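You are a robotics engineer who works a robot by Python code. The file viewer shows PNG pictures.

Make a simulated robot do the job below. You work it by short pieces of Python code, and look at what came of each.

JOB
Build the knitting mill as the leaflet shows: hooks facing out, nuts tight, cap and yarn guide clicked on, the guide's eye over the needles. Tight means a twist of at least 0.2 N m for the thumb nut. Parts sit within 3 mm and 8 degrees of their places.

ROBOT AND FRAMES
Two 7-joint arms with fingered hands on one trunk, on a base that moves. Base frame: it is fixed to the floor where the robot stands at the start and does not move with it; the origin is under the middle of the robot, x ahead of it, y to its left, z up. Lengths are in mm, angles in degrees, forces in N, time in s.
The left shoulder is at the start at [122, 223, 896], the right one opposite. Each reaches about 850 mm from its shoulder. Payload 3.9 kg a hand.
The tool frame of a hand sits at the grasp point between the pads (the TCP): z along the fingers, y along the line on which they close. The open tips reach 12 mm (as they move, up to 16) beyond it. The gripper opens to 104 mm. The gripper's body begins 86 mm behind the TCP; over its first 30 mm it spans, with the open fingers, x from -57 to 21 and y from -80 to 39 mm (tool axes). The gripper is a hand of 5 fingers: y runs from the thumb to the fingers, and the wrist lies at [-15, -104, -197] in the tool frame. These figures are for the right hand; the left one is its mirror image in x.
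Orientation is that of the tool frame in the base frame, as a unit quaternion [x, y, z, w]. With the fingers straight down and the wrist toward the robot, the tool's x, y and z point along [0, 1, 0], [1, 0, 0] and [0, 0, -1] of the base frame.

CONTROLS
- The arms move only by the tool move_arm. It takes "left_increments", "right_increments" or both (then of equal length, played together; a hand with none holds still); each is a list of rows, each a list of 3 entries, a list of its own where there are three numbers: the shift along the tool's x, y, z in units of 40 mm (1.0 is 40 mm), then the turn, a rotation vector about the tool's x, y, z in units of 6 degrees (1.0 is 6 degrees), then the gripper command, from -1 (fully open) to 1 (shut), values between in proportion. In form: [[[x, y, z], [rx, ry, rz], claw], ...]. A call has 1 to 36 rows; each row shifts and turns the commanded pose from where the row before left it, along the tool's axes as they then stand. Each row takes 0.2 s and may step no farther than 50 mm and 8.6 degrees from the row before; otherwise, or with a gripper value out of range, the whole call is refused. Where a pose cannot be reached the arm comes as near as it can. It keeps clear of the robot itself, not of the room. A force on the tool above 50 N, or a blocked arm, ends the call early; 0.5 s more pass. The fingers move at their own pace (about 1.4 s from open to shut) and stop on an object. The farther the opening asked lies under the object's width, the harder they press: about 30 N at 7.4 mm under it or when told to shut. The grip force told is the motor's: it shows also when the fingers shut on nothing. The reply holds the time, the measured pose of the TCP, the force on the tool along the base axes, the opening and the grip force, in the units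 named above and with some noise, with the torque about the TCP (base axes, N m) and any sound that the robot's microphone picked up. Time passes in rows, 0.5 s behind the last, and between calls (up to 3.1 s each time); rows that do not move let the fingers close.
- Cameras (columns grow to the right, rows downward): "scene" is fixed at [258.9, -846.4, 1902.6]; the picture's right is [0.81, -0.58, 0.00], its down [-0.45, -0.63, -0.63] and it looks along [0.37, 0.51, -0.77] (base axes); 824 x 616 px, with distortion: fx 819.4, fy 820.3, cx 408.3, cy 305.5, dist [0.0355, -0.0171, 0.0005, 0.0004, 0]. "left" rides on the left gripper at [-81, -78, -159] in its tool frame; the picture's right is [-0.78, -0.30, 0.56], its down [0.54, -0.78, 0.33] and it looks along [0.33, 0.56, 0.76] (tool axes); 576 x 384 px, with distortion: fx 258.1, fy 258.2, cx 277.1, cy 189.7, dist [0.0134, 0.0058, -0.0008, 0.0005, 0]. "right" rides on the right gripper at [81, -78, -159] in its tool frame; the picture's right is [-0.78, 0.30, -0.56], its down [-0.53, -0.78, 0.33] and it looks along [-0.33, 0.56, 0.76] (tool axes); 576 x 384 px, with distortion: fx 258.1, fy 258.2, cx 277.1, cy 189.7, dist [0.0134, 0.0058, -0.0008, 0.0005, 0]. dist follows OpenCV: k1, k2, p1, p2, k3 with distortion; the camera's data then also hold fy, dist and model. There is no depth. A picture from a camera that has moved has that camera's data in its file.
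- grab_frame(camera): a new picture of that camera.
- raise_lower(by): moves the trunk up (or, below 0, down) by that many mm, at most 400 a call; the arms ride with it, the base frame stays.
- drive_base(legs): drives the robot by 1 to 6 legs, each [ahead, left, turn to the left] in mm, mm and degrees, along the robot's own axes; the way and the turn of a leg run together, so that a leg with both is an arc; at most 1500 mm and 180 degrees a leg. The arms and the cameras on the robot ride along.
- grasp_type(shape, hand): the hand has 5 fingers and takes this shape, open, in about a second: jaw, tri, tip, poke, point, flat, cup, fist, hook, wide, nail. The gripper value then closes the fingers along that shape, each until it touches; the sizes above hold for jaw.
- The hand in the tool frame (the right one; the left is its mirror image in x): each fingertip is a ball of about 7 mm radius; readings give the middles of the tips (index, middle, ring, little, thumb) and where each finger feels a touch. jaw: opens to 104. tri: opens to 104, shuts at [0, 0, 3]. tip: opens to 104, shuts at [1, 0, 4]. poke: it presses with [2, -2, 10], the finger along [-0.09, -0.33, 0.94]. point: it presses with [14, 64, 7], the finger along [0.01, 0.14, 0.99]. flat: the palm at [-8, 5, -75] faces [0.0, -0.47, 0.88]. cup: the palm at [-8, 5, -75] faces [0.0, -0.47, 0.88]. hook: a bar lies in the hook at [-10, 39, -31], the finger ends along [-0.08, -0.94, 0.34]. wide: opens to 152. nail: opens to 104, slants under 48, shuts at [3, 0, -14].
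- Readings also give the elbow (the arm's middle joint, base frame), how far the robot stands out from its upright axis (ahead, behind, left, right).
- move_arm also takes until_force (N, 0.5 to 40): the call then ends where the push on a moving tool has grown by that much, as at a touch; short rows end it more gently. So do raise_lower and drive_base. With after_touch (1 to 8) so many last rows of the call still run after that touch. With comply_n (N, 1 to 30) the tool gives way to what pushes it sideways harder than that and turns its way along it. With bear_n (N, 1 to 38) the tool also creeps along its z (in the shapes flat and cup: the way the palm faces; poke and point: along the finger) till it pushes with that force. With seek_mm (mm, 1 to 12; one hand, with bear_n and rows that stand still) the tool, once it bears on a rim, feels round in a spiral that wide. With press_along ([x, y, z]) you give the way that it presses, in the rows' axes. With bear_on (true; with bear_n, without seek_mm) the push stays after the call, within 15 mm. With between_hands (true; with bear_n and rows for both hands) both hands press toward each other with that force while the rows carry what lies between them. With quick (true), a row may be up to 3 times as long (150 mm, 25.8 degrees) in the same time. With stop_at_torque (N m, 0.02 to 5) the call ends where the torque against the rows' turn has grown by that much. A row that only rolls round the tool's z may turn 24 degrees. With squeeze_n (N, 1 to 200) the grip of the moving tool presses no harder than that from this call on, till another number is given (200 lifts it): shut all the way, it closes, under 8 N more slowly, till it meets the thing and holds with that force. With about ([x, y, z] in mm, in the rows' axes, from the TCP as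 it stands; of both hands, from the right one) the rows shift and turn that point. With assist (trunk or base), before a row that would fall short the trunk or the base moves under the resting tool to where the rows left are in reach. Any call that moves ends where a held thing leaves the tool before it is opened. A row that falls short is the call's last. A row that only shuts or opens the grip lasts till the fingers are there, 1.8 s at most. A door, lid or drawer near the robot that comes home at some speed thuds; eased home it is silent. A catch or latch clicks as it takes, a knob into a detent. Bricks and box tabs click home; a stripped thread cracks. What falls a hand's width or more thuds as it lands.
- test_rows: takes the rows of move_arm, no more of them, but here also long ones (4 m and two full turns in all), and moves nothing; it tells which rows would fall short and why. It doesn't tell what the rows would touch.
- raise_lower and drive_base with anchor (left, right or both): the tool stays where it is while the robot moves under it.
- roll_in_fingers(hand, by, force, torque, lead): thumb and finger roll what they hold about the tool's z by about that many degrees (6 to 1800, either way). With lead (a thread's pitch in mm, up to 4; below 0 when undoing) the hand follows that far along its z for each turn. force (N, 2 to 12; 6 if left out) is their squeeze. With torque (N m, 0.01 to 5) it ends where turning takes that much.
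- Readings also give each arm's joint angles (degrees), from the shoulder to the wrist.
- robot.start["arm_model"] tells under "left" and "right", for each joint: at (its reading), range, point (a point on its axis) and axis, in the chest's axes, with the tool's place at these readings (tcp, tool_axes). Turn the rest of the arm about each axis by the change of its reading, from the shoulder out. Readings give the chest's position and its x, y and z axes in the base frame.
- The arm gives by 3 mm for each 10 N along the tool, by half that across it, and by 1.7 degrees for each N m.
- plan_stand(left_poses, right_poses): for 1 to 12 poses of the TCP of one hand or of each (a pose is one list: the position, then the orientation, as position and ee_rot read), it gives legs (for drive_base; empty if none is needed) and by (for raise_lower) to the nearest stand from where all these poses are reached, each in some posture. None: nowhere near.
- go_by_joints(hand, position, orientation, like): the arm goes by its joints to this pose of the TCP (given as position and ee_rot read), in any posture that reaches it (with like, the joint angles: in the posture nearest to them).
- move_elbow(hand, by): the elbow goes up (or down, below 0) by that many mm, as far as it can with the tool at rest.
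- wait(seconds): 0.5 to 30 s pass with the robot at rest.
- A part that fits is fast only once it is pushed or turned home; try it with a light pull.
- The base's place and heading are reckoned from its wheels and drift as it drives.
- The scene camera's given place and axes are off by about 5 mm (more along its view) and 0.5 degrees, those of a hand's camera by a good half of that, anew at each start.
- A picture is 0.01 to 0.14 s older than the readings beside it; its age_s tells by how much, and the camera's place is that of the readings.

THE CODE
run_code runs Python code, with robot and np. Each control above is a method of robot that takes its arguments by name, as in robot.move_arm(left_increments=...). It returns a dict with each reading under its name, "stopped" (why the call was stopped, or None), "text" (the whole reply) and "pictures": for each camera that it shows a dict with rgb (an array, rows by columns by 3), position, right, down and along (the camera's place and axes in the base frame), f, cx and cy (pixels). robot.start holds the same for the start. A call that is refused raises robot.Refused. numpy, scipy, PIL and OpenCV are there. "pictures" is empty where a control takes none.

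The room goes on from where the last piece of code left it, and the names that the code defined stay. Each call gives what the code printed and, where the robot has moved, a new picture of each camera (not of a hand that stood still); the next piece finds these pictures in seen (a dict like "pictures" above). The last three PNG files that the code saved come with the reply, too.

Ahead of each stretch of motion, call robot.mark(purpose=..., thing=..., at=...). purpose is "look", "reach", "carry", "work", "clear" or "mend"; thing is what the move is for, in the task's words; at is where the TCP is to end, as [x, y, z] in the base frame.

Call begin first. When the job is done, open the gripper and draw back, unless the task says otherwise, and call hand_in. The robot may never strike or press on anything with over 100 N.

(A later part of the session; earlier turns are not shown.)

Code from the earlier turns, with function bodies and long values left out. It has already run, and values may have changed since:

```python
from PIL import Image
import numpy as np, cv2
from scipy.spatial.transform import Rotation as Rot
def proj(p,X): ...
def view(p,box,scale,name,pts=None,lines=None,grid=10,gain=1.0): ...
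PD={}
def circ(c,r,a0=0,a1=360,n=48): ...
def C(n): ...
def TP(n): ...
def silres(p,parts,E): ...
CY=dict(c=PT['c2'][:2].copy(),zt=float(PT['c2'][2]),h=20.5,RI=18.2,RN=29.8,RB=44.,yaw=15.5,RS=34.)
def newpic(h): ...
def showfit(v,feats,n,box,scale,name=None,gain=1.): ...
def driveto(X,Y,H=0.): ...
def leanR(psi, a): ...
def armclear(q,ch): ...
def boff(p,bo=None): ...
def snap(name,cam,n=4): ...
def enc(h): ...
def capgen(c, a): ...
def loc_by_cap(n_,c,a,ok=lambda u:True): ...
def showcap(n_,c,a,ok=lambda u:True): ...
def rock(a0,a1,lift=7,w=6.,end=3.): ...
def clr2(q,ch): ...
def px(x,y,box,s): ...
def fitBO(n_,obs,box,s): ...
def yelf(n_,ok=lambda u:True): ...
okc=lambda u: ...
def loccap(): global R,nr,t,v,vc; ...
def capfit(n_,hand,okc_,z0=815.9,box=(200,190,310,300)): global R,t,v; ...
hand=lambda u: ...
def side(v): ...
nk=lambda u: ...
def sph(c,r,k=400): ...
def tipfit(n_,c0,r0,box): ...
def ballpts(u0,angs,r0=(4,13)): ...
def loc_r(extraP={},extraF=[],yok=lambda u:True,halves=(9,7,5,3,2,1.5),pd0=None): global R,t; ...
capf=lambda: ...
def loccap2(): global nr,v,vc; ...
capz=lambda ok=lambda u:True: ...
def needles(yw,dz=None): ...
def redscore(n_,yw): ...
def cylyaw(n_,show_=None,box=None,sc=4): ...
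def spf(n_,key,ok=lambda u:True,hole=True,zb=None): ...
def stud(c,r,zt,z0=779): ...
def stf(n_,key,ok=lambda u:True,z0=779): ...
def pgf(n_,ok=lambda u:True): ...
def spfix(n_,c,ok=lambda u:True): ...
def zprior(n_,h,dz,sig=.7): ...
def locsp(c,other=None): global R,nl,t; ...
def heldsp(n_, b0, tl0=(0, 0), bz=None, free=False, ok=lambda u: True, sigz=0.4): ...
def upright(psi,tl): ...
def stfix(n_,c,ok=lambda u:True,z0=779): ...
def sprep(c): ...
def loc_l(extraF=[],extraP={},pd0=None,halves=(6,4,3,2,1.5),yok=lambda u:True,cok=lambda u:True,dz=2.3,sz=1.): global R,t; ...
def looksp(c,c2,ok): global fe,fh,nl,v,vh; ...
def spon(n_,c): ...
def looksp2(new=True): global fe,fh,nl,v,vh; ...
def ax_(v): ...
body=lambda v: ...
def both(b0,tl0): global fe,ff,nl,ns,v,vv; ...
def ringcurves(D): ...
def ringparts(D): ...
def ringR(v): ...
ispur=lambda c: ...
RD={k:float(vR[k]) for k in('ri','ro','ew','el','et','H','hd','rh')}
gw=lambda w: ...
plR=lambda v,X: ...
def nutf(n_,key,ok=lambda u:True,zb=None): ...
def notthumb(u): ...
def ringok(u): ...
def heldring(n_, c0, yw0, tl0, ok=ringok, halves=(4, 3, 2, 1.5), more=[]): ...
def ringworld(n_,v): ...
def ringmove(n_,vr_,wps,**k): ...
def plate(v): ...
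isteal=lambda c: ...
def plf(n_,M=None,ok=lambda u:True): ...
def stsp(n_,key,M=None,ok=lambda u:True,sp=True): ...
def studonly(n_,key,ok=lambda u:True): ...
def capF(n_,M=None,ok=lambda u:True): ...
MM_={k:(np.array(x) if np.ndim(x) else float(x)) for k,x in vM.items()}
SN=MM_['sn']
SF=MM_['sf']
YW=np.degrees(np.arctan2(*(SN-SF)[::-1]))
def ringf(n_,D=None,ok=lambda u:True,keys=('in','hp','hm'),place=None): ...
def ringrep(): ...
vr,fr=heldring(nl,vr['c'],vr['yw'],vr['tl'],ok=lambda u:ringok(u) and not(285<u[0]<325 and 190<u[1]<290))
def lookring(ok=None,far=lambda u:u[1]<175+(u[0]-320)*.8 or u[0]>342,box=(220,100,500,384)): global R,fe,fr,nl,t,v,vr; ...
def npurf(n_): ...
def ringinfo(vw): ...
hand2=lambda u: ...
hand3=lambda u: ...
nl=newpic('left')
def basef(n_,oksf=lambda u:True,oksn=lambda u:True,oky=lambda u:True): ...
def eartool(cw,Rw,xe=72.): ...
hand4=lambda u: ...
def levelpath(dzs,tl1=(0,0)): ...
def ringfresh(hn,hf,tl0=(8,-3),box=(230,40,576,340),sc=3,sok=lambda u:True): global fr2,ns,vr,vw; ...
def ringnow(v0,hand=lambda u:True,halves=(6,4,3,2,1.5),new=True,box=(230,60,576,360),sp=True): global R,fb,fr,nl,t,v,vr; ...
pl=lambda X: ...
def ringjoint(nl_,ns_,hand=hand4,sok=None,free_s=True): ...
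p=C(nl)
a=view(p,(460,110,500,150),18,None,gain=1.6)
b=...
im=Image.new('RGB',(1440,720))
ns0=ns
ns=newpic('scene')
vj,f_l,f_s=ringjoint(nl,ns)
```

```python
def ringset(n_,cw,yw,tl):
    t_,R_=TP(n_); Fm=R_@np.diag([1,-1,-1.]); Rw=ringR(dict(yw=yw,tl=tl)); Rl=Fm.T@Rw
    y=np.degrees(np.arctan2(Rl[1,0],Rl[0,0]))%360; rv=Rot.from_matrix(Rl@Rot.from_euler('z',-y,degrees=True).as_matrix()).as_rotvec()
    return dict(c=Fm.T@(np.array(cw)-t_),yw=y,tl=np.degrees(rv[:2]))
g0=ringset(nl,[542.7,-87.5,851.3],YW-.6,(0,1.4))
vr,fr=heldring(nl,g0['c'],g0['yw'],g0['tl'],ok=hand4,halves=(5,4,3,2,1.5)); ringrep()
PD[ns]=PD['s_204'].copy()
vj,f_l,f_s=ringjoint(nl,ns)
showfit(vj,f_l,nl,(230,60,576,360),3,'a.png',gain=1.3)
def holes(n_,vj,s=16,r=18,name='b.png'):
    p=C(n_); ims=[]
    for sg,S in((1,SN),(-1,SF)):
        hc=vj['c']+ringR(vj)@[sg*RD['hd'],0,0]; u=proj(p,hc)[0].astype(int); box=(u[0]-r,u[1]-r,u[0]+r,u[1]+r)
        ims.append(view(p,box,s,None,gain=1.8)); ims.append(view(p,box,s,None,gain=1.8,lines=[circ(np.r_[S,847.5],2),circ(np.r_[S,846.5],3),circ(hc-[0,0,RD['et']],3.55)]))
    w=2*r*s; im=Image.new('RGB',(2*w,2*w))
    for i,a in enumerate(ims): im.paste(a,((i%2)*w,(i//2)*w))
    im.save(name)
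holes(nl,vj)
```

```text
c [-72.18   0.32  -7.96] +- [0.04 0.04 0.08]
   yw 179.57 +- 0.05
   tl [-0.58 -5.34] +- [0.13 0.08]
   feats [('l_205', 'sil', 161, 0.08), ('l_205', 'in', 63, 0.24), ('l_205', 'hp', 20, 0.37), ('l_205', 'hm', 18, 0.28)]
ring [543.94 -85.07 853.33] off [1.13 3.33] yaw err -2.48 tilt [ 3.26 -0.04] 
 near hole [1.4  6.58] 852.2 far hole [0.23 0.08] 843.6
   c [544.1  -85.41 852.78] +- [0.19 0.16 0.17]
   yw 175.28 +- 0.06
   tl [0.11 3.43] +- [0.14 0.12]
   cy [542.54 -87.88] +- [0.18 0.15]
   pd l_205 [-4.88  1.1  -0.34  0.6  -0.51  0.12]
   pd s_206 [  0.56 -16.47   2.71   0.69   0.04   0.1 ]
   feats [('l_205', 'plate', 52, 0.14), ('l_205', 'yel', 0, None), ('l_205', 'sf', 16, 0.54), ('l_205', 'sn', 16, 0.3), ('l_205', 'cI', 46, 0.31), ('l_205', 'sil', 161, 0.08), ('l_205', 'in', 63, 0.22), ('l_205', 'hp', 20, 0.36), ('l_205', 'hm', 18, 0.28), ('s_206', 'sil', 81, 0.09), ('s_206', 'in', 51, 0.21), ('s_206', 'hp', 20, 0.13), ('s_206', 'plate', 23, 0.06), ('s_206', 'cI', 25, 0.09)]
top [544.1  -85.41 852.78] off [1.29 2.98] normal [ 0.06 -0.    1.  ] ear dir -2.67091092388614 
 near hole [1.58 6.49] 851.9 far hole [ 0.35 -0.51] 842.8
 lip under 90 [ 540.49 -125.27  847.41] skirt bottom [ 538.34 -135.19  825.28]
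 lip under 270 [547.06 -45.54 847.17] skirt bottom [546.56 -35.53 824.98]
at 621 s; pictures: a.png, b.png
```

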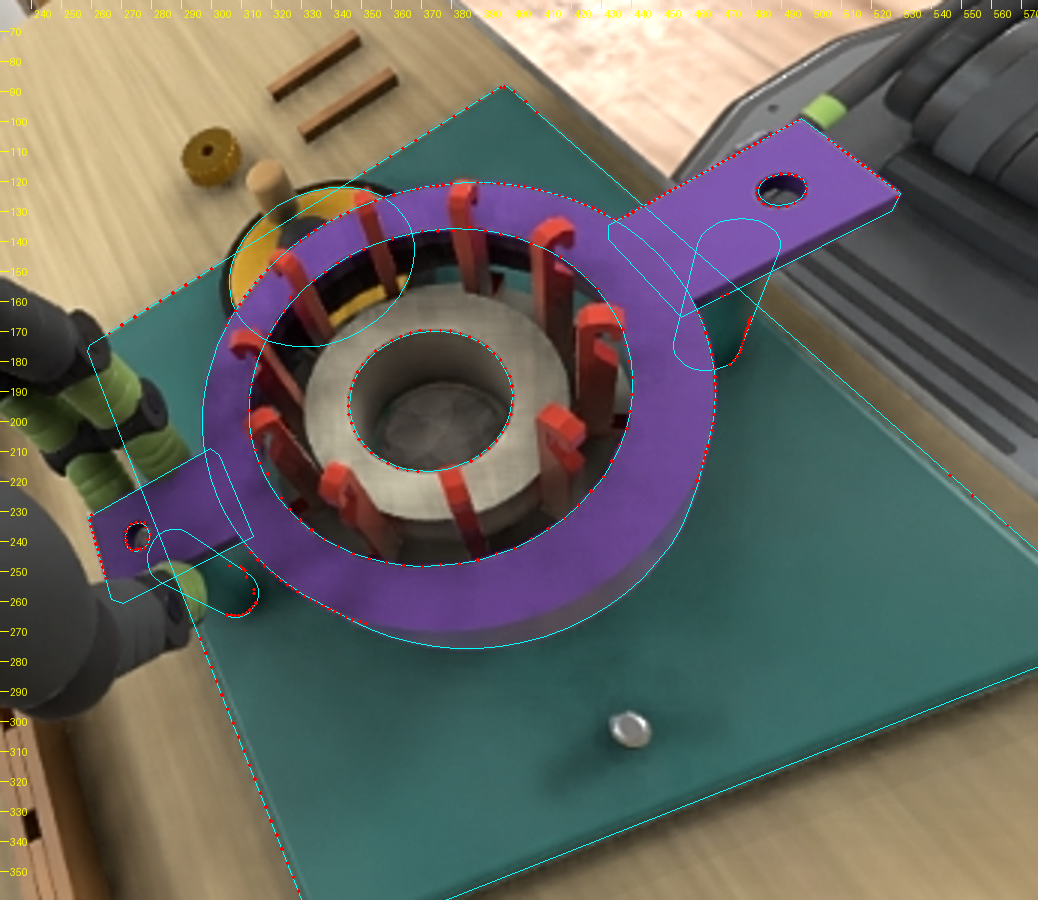

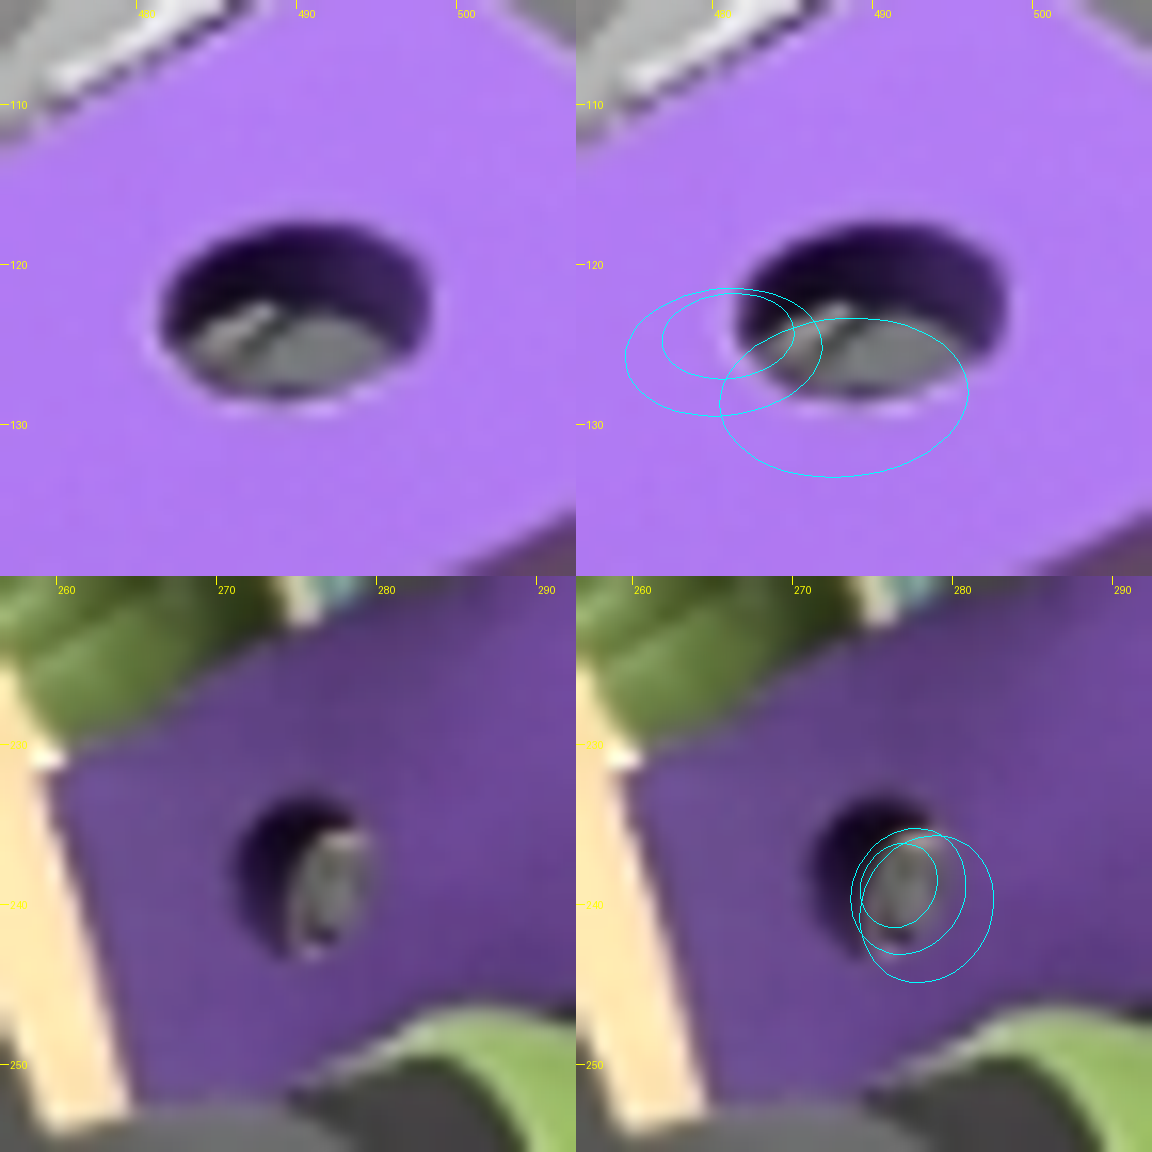

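```python
p=C(nl)
rgb=p['rgb'].astype(float); q=dict(p); q['rgb']=(255*(rgb/255)**.5).astype(np.uint8)
view(q,(295,110,475,280),6,'a.png')
print(CY)
for b in needles(217.5)[:len(needles(217.5))//10]:
    rr=np.hypot(*(b[:,:2]-[542.6,-87.8]).T); print(rr.min().round(1),rr.max().round(1),b[:,2].min().round(1),b[:,2].max().round(1))
```

```text
{'c': array([543.3, -88.1]), 'zt': 838.660552306212, 'h': 20.5, 'RI': 18.2, 'RN': 29.8, 'RB': 44.0, 'yaw': np.float64(230.98034292570404), 'RS': 33.8}
30.3 36.7 788.6 860.9
33.4 45.2 818.2 822.4
30.3 32.7 861.2 870.2
30.3 36.7 865.7 873.2
at 621 s; pictures: a.png
```

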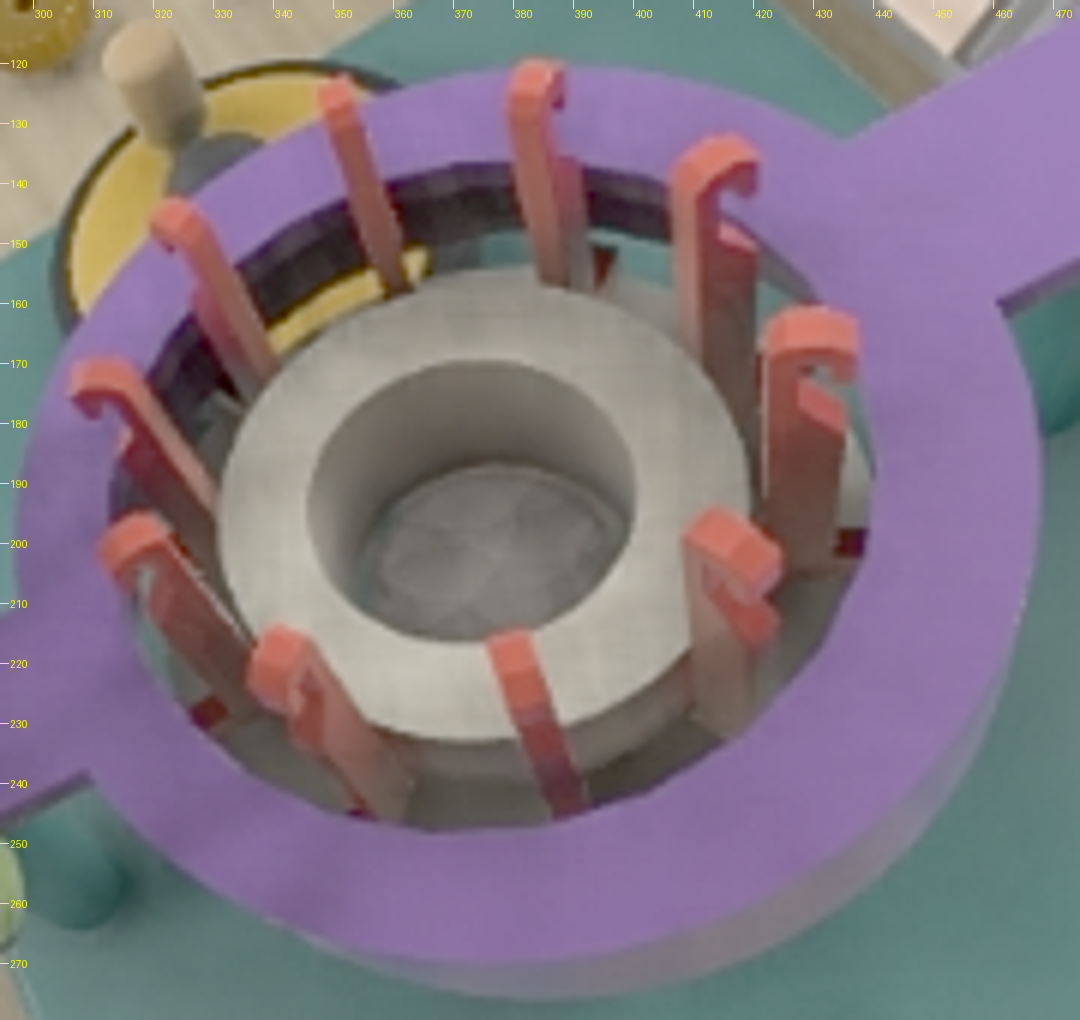

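```python
def farpivot(dfar,dyaw,dpitch,droll=0,speed=None):
    cw,Rw=ringworld(nl,vr); yw=np.degrees(np.arctan2(Rw[1,0],Rw[0,0]))%360; tl=np.degrees([-Rw[1,2],Rw[0,2]])
    a=np.array([-RD['hd'],0,-RD['et']/2]); hf=cw+Rw@a+dfar; tl2=tl+[droll,dpitch]; R2=ringR(dict(yw=yw+dyaw,tl=tl2))
    return (hf-R2@a,yw+dyaw,tuple(tl2))+(() if speed is None else (speed,))
def ringlook(far_z=None):
    global ns,vj,f_l,f_s
    ringnow(None,hand4); ns0=ns; ns=newpic('scene'); PD[ns]=PD['s_204'].copy(); vj,f_l,f_s=ringjoint(nl,ns); holes(nl,vj)
r=ringmove(nl,vr,[farpivot([-.3,0,0],2.5,-.8)],v=2,w=.8,until_force=4)
ringlook()
```

```text
left [611.57 -95.16 847.64] yaw -93.0 F [-0.2, 0.5, -1.3] w 15.7 grip 22.1 q [123  32 -81  68 126 -88 -48] 
  >> left_touch: [[-9.2, 11.4, 4.2], [8.0, 13.1, 3.6], -, -, [0.2, -13.5, 3.2]]
tcp [615.58 -90.88 850.43] [ 4.26 -0.04  3.16] cy [542.52 -87.89] [-6.05 -1.02 -1.15  0.66 -0.47  0.07]
   c [-72.09   1.13  -9.63] +- [0.04 0.04 0.08]
   yw 179.05 +- 0.05
   tl [-1.24 -6.42] +- [0.13 0.08]
   feats [('l_207', 'sil', 166, 0.1), ('l_207', 'in', 63, 0.2), ('l_207', 'hp', 20, 0.32), ('l_207', 'hm', 18, 0.3)]
ring [542.95 -86.93 850.72] off [0.14 1.46] yaw err -1.03 tilt [1.44 0.68] 
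 near hole [0.36 2.75] 847.1 far hole [-0.35  0.04] 843.4
ear at 72 in tool [-0.55 -0.03  1.57]
   c [542.84 -86.93 850.71] +- [0.14 0.17 0.17]
   yw 176.95 +- 0.08
   tl [-0.66  1.37] +- [0.15 0.11]
   cy [542.46 -87.9 ] +- [0.12 0.17]
   pd l_207 [-5.82 -1.24 -1.17  0.7  -0.42  0.04]
   pd s_208 [  3.41 -14.29   4.01   0.6    0.17   0.09]
   feats [('l_207', 'plate', 49, 0.2), ('l_207', 'yel', 0, None), ('l_207', 'sf', 20, 0.51), ('l_207', 'sn', 23, 0.33), ('l_207', 'cI', 46, 0.32), ('l_207', 'sil', 166, 0.1), ('l_207', 'in', 64, 0.2), ('l_207', 'hp', 20, 0.32), ('l_207', 'hm', 18, 0.31), ('s_208', 'sil', 73, 0.09), ('s_208', 'in', 56, 0.19), ('s_208', 'hp', 20, 0.16), ('s_208', 'plate', 24, 0.09), ('s_208', 'cI', 25, 0.08)]
top [542.84 -86.93 850.71] off [0.02 1.46] normal [0.02 0.01 1.  ] ear dir -1.0062610593929264 
 near hole [0.25 2.72] 847.0 far hole [-0.46  0.08] 843.5
 lip under 90 [ 540.58 -126.93  845.72] skirt bottom [ 539.52 -137.18  823.66]
 lip under 270 [544.83 -47.05 844.7 ] skirt bottom [544.83 -37.32 822.38]
at 622 s; pictures: scene, a.png, b.png
```

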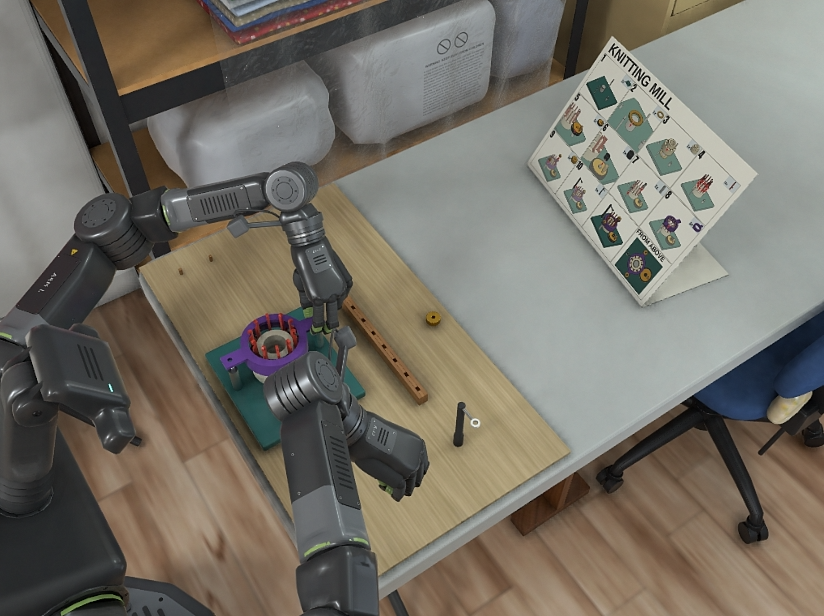

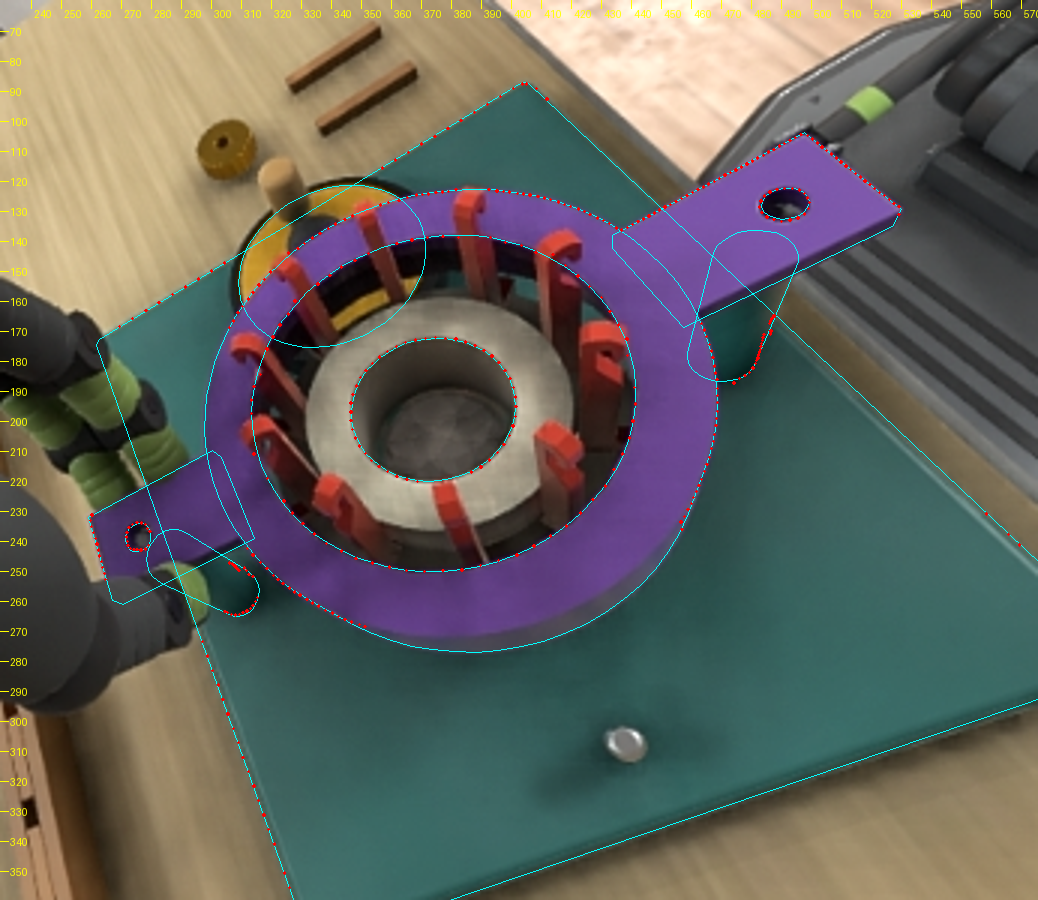

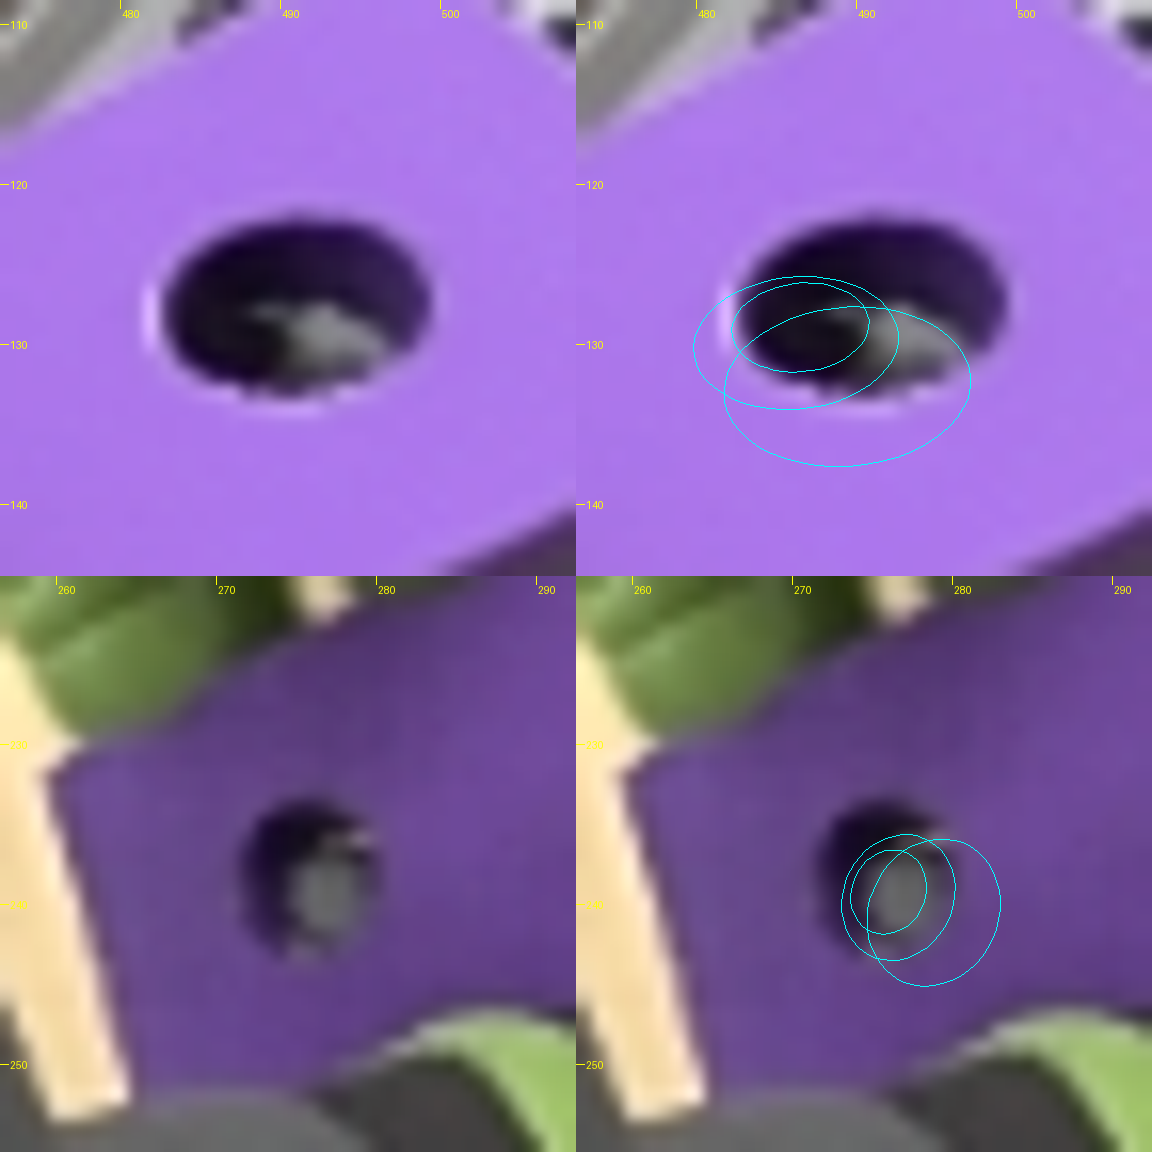

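```python
r=ringmove(nl,vr,[farpivot([0.2,0,0],1.5,-.2)],v=1,w=.3,until_force=4)
ringlook()
```

```text
left [611.34 -96.97 849.46] yaw -91.3 F [0.6, 0.6, -0.6] w 15.9 grip 22.0 q [123  33 -81  70 126 -87 -46] 
  >> left_touch: [[-8.9, 11.1, 4.5], [8.0, 11.6, 3.3], -, -, [0.2, -12.5, 2.4]]
tcp [615.13 -91.36 850.63] [4.56 0.08 2.05] cy [542.51 -87.8 ] [-4.94  0.71 -0.62  0.58 -0.57 -0.15]
   c [-71.74   1.68 -14.92] +- [0.05 0.05 0.08]
   yw 178.78 +- 0.05
   tl [ -1.   -10.92] +- [0.14 0.08]
   feats [('l_209', 'sil', 167, 0.11), ('l_209', 'in', 64, 0.25), ('l_209', 'hp', 10, 0.96), ('l_209', 'hm', 18, 0.28)]
ring [542.07 -88.64 845.36] off [-0.74 -0.24] yaw err 0.11 tilt [-3.31  0.59] 
 near hole [-0.03 -0.45] 835.5 far hole [-0.83 -0.14] 844.3
ear at 72 in tool [-1.07 -0.26  1.25]
   c [542.   -88.73 845.26] +- [0.2  0.12 0.17]
   yw 177.97 +- 0.07
   tl [-0.6  -3.32] +- [0.14 0.14]
   cy [542.48 -87.88] +- [0.19 0.11]
   pd l_209 [-4.9   0.43 -0.48  0.62 -0.57 -0.19]
   pd s_210 [  3.67 -12.25   3.48   0.51   0.19   0.12]
   feats [('l_209', 'plate', 54, 0.2), ('l_209', 'yel', 0, None), ('l_209', 'sf', 18, 0.76), ('l_209', 'sn', 28, 0.33), ('l_209', 'cI', 47, 0.3), ('l_209', 'sil', 160, 0.08), ('l_209', 'in', 64, 0.26), ('l_209', 'hp', 7, 0.85), ('l_209', 'hm', 18, 0.26), ('s_210', 'sil', 66, 0.08), ('s_210', 'in', 52, 0.17), ('s_210', 'hp', 19, 0.27), ('s_210', 'plate', 24, 0.12), ('s_210', 'cI', 25, 0.08)]
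top [542.   -88.73 845.26] off [-0.81 -0.33] normal [-0.06  0.01  1.  ] ear dir 0.04322469952819574 
 near hole [-0.1  -0.46] 835.4 far hole [-0.9  -0.32] 844.2
 lip under 90 [ 540.9  -128.76  840.11] skirt bottom [ 541.83 -138.98  818.03]
 lip under 270 [543.74 -48.81 839.43] skirt bottom [545.39 -39.05 817.18]
at 624 s; pictures: scene, a.png, b.png
```

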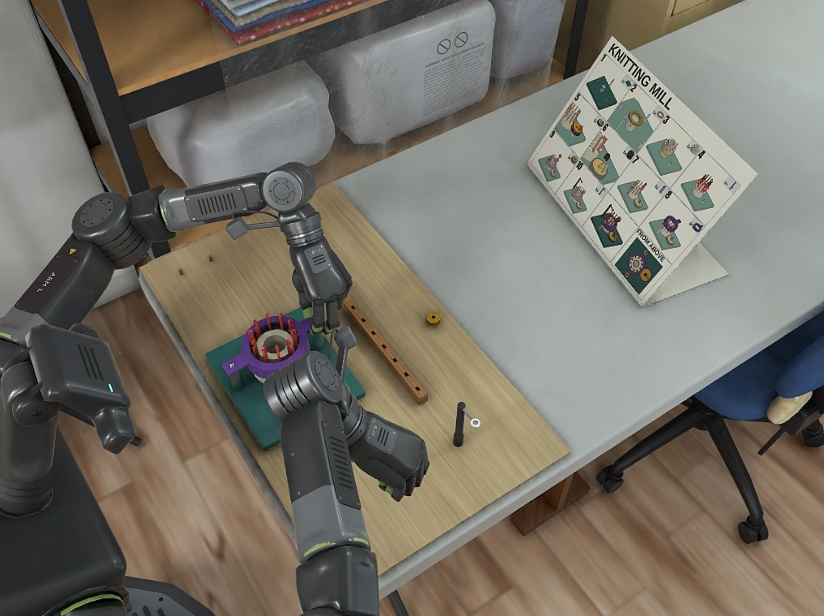

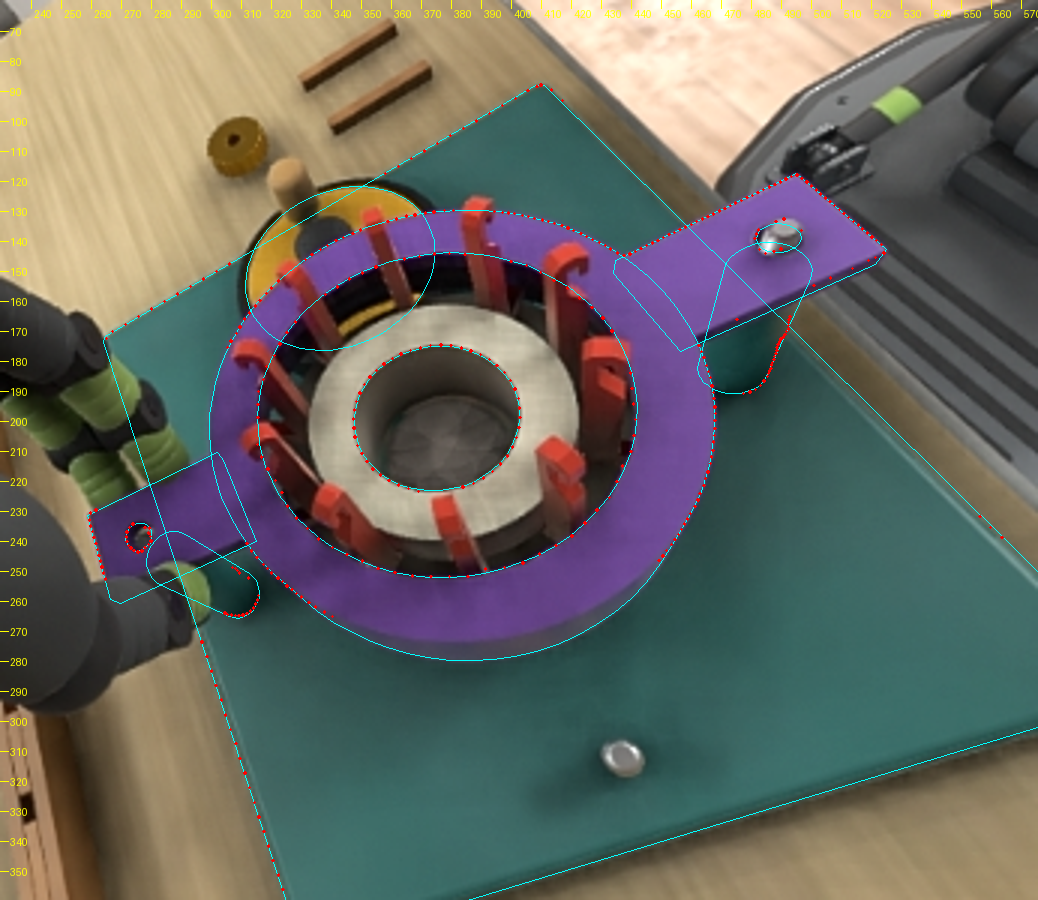

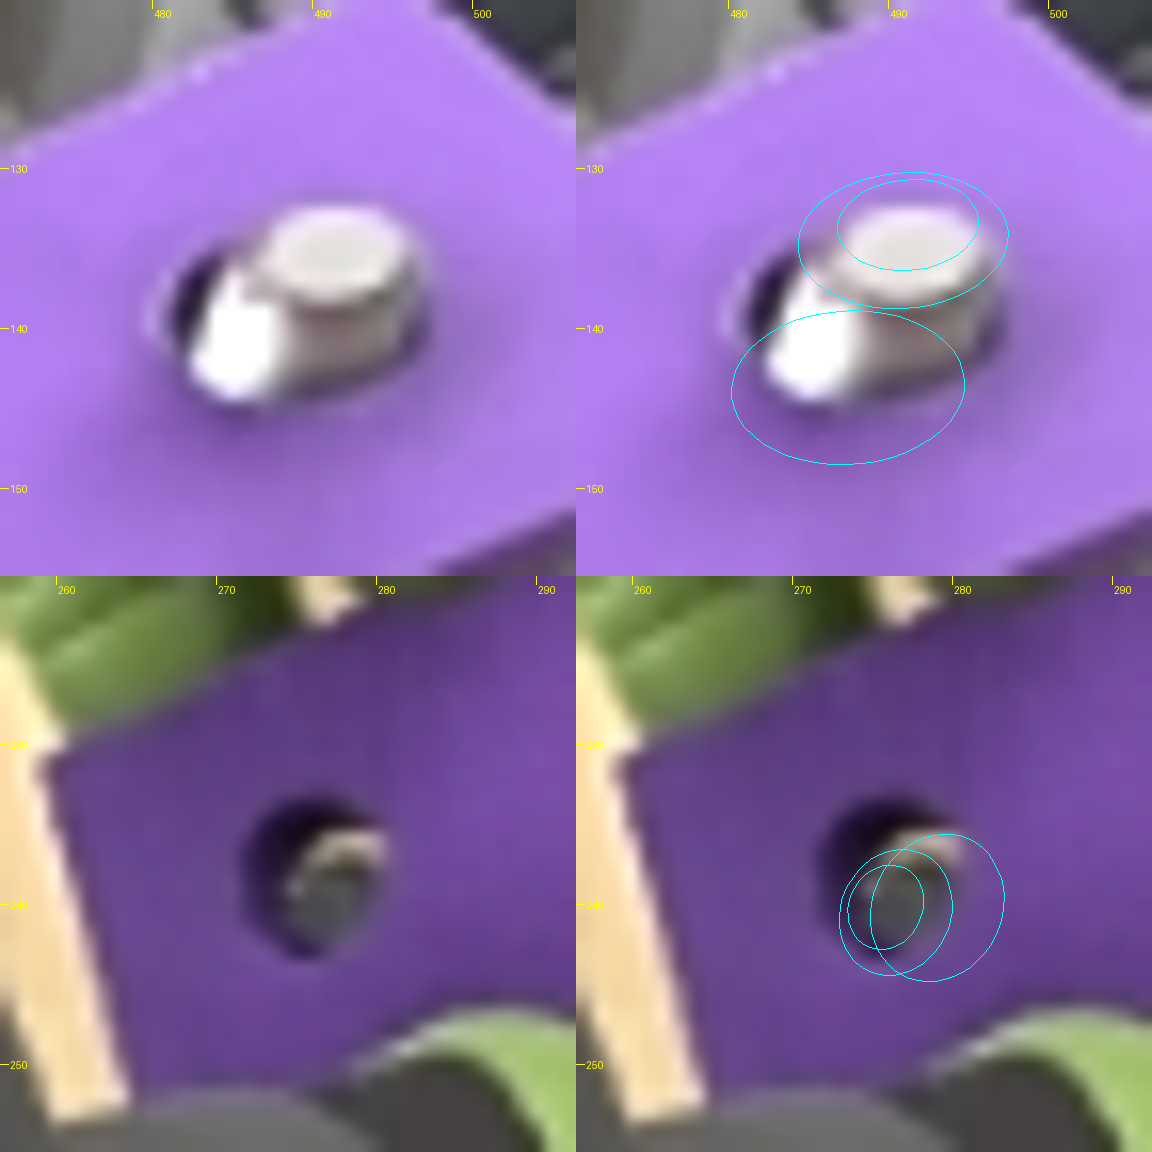

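```python
robot.mark(purpose='carry',thing='cam ring',at=[612,-97,834])
r=ringmove(nl,vr,[farpivot([0.6,0.1,-4],0,0,speed=1.5),farpivot([0.6,0.1,-16.3],0,0,speed=2.5)],v=2,w=1,until_force=4)
vr=ringset(nl,[542.6,-88.3,834],YW,(0,0)); n0=nl; nl=newpic('left'); PD[nl]=PD[n0].copy()
vr=ringset(nl,[542.6,-88.3,834.3],YW,(0,0))
ringnow(None,hand4,new=False)
ns=newpic('scene'); PD[ns]=PD['s_204'].copy(); vj,f_l,f_s=ringjoint(nl,ns)
```

```text
left [612.15 -94.94 839.79] yaw -91.2 F [0.4, -0.1, 0.8] w 15.9 grip 22.1 q [122  33 -81  70 125 -86 -47] stopped in row 8 (left hand): the force on the tool changed by as much as was asked; the commanded pose now lies on the row's line, as far along as the tool got
  >> left_touch: [[-8.8, 11.5, 3.9], [8.5, 10.8, 4.1], -, -, [0.0, -12.8, 3.4]]
tcp [616.58 -90.58 841.44] [ 4.83 -0.71  1.59] cy [542.66 -87.56] [-5.72  0.21 -0.21  0.48 -0.41  0.07]
   c [-72.22   1.8  -10.83] +- [0.04 0.05 0.09]
   yw 178.7 +- 0.05
   tl [-1.29 -7.67] +- [0.14 0.08]
   feats [('l_211', 'sil', 157, 0.07), ('l_211', 'in', 54, 0.22), ('l_211', 'hp', 14, 0.56), ('l_211', 'hm', 10, 0.54)]
ring [543.58 -88.14 840.2 ] off [0.77 0.26] yaw err 0.35 tilt [-0.12  1.  ] 
 near hole [ 1.04 -0.31] 834.6 far hole [0.52 0.63] 834.9
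ear at 72 in tool [-0.89 -0.28  1.19]
   c [543.51 -88.28 840.47] +- [0.14 0.14 0.15]
   yw 178.29 +- 0.08
   tl [-0.82 -0.11] +- [0.15 0.1 ]
   cy [542.61 -87.78] +- [0.14 0.13]
   pd l_211 [-6.06 -0.39 -0.21  0.6  -0.49  0.06]
   pd s_212 [  2.75 -14.59   4.19   0.61   0.15   0.11]
   feats [('l_211', 'plate', 48, 0.18), ('l_211', 'yel', 0, None), ('l_211', 'sf', 13, 0.52), ('l_211', 'sn', 22, 0.44), ('l_211', 'cI', 47, 0.29), ('l_211', 'sil', 157, 0.08), ('l_211', 'in', 54, 0.21), ('l_211', 'hp', 14, 0.55), ('l_211', 'hm', 11, 0.55), ('s_212', 'sil', 64, 0.06), ('s_212', 'in', 56, 0.14), ('s_212', 'hp', 20, 0.3), ('s_212', 'plate', 25, 0.07), ('s_212', 'cI', 24, 0.06)]
top [543.51 -88.28 840.47] off [0.7  0.11] normal [-0.    0.01  1.  ] ear dir 0.34784052044253144 
 near hole [ 0.97 -0.44] 834.8 far hole [0.45 0.5 ] 835.2
 lip under 90 [ 542.33 -128.34  835.54] skirt bottom [ 542.08 -138.65  813.49]
 lip under 270 [544.72 -48.38 834.4 ] skirt bottom [545.06 -38.71 812.06]
at 626 s; pictures: scene, left, a.png
```

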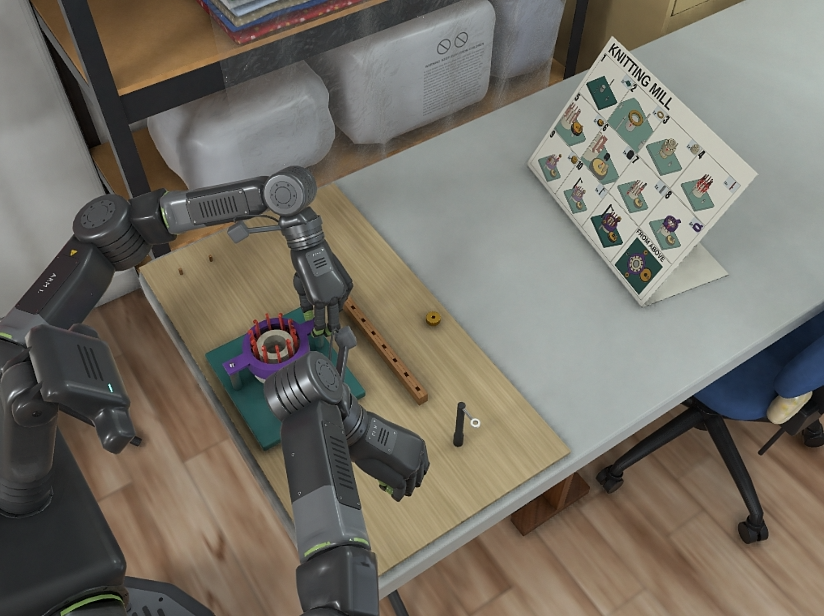

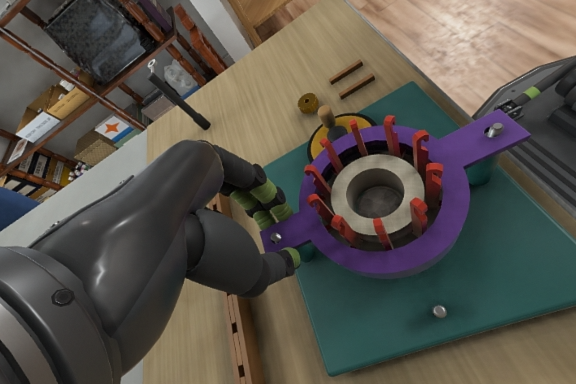

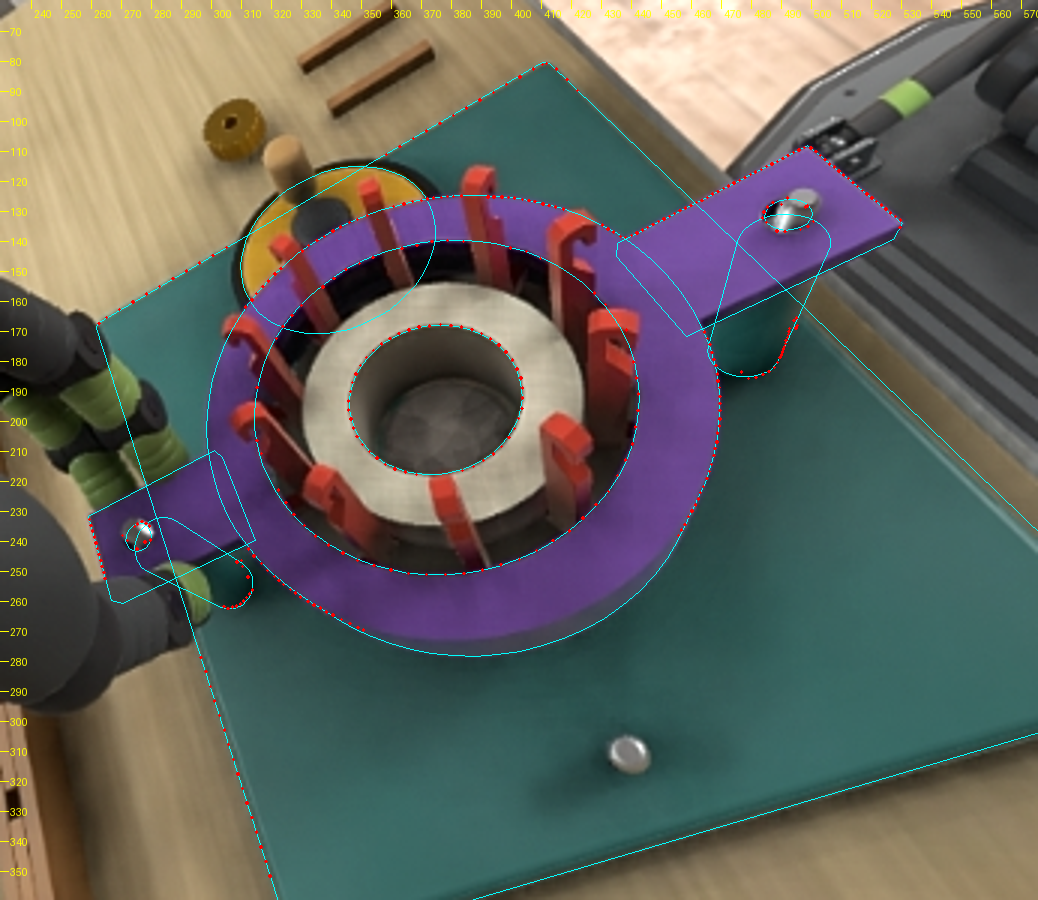

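```python
robot.mark(purpose='work',thing='cam ring',at=[612,-96,834])
cw,Rw=ringworld(nl,vr); tl=np.degrees([-Rw[1,2],Rw[0,2]]); yw=np.degrees(np.arctan2(Rw[1,0],Rw[0,0]))%360
t,R=TP(nl)
r=ringmove(nl,vr,[(cw+[-1.1,-0.2,0],yw-.35,(tl[0]+.7,tl[1]))],v=.3,w=.2,hold=6,bear_n=3,press_along=(R.T@[0,0,-1.]).tolist())
def ringlook2():
    global nl,vr,ns,vj,f_l,f_s
    n0=nl; nl=newpic('left'); PD[nl]=PD[n0].copy(); best=None
    import io,contextlib
    for z,pt in((834.2,0),(837.2,2.3),(837.2,-2.3),(840.4,0)):
        g0=ringset(nl,[542.8,-88.2,z],YW,(0,pt))
        with contextlib.redirect_stdout(io.StringIO()): v1,f1=heldring(nl,g0['c'],g0['yw'],g0['tl'],ok=hand4,halves=(4,3,2,1.5))
        e=silres(C(nl),f1[0]['f'](v1),f1[0]['E']); sc_=(abs(e)<.3).sum()
        if best is None or sc_>best[0]: best=(sc_,v1)
    vr=best[1]; ringnow(None,hand4,new=False)
    ns=newpic('scene'); PD[ns]=PD['s_204'].copy(); vj,f_l,f_s=ringjoint(nl,ns)
ringlook2()
```

```text
left [609.22 -97.51 834.35] yaw -91.4 F [1.2, 1.3, 2.5] w 15.9 grip 21.6 q [121  33 -81  70 124 -86 -46] 
  >> left_mean force: [-0.02, 1.11, 0.09] | left_touch: [[-9.3, 11.3, 3.8], [8.5, 10.9, 4.4], -, -, [-0.8, -13.6, 3.6]] | right_mean force: [0.14, 0.16, 0.03]
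tcp [615.32 -91.75 836.23] [5.46 0.62 2.85] cy [542.56 -87.9 ] [-6.76  1.16 -0.68  0.75 -0.42  0.04]
   c [-72.28   2.16  -8.26] +- [0.04 0.04 0.08]
   yw 178.46 +- 0.05
   tl [-1.48 -5.62] +- [0.13 0.08]
   feats [('l_213', 'sil', 167, 0.1), ('l_213', 'in', 60, 0.28), ('l_213', 'hp', 12, 0.82), ('l_213', 'hm', 17, 0.74)]
ring [542.62 -88.79 837.73] off [-0.2 -0.4] yaw err -0.03 tilt [2.05 0.33] 
 near hole [-0.07 -0.4 ] 835.0 far hole [-0.71 -0.45] 829.6
ear at 72 in tool [-0.65 -0.32  1.17]
   c [542.53 -88.7  837.61] +- [0.16 0.14 0.17]
   yw 177.92 +- 0.08
   tl [-0.35  1.92] +- [0.14 0.13]
   cy [542.52 -87.69] +- [0.17 0.15]
   pd l_213 [-6.25  1.33 -0.72  0.72 -0.31  0.01]
   pd s_214 [ -0.42 -12.29   4.18   0.5    0.02   0.17]
   feats [('l_213', 'plate', 49, 0.2), ('l_213', 'yel', 0, None), ('l_213', 'sf', 8, 0.5), ('l_213', 'sn', 21, 0.4), ('l_213', 'cI', 47, 0.3), ('l_213', 'sil', 166, 0.11), ('l_213', 'in', 60, 0.27), ('l_213', 'hp', 12, 0.83), ('l_213', 'hm', 17, 0.71), ('s_214', 'sil', 65, 0.1), ('s_214', 'in', 52, 0.13), ('s_214', 'hp', 20, 0.14), ('s_214', 'plate', 25, 0.1), ('s_214', 'cI', 24, 0.07)]
top [542.53 -88.7  837.61] off [-0.28 -0.31] normal [0.03 0.01 1.  ] ear dir -0.028592493249107065 
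 near hole [-0.15 -0.31] 834.7 far hole [-0.78 -0.37] 829.6
 lip under 90 [ 540.9  -128.71  832.4 ] skirt bottom [ 539.8  -138.83  810.28]
 lip under 270 [543.79 -48.76 831.82] skirt bottom [543.41 -38.9  809.56]
at 629 s; pictures: scene, left, a.png
```

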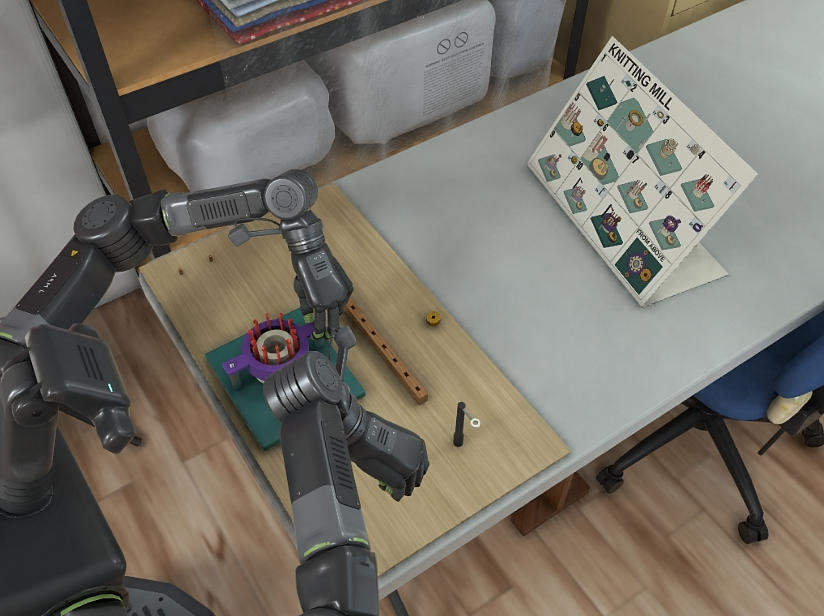

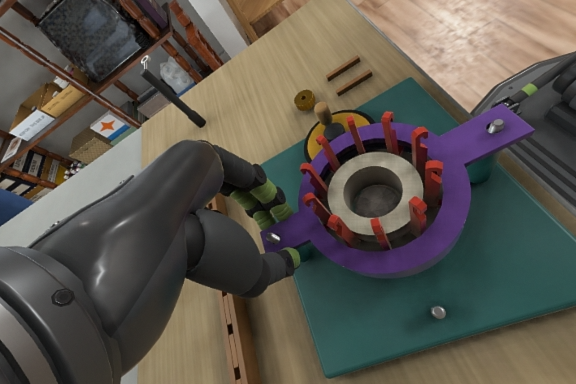

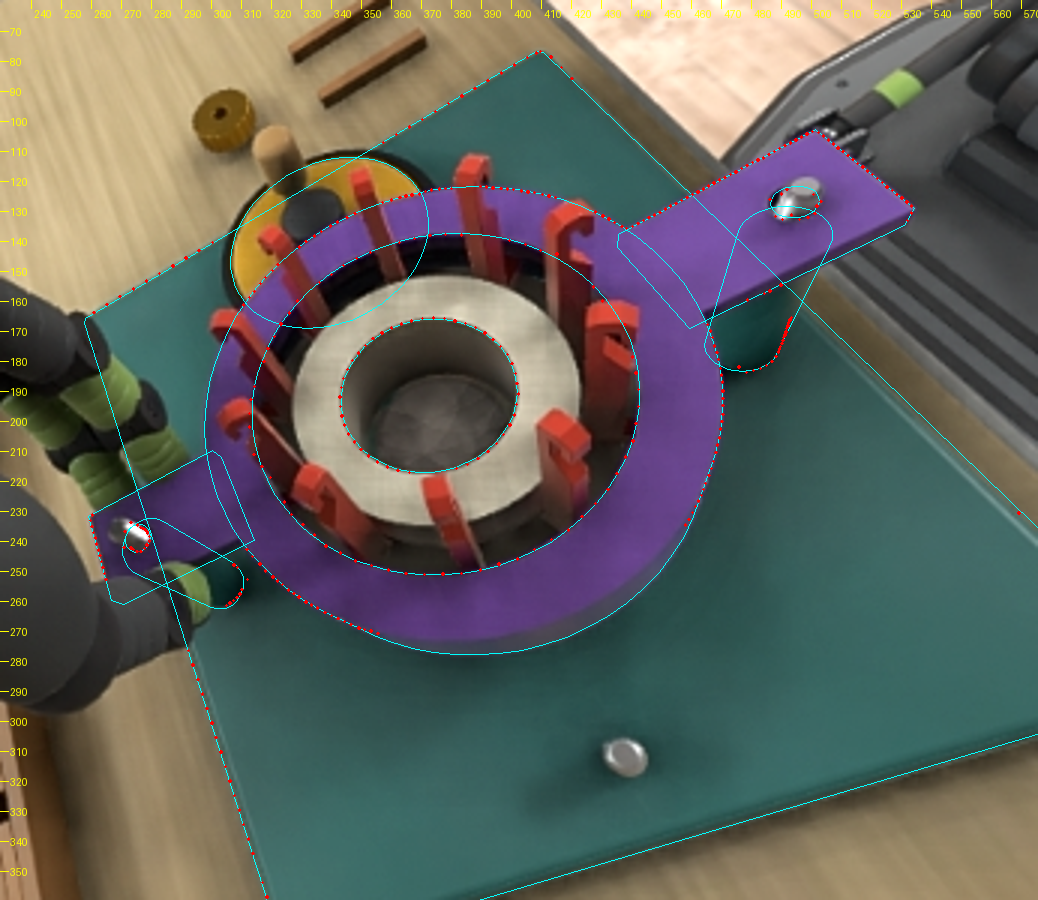

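```python
ims=[]
for n_ in ('l_209','l_211',nl):
    p=C(n_); u=proj(p,np.r_[SN,842])[0].astype(int); box=(u[0]-14,u[1]-14,u[0]+14,u[1]+14)
    ims.append(view(p,box,16,None,gain=1.2))
    ims.append(view(p,box,16,None,gain=1.2,lines=[circ(np.r_[SN,846],2),circ(np.r_[SN,845],3),circ(np.r_[SN,840.3],3),np.array([np.r_[SN,840.3],np.r_[SN+[0,5],840.3]])]))
im=Image.new('RGB',(448*3,448*2))
for i,a in enumerate(ims): im.paste(a,((i//2)*448,(i%2)*448))
im.save('a.png'); print(MM_)
```

```text
{'cy': array([542.6 , -87.67]), 'w': array([ 539.54, -168.52]), 'zc': 815.7750404156185, 'sn': array([466.84, -85.67]), 'sf': array([618.79, -91.12]), 'zs': 847.0, 'pc': array([ 542.58, -103.43]), 'ph': array([ 93.12, 106.81]), 'pyw': -2.0624930279877804, 'pz': 778.4686559484612}
at 629 s; pictures: a.png
```

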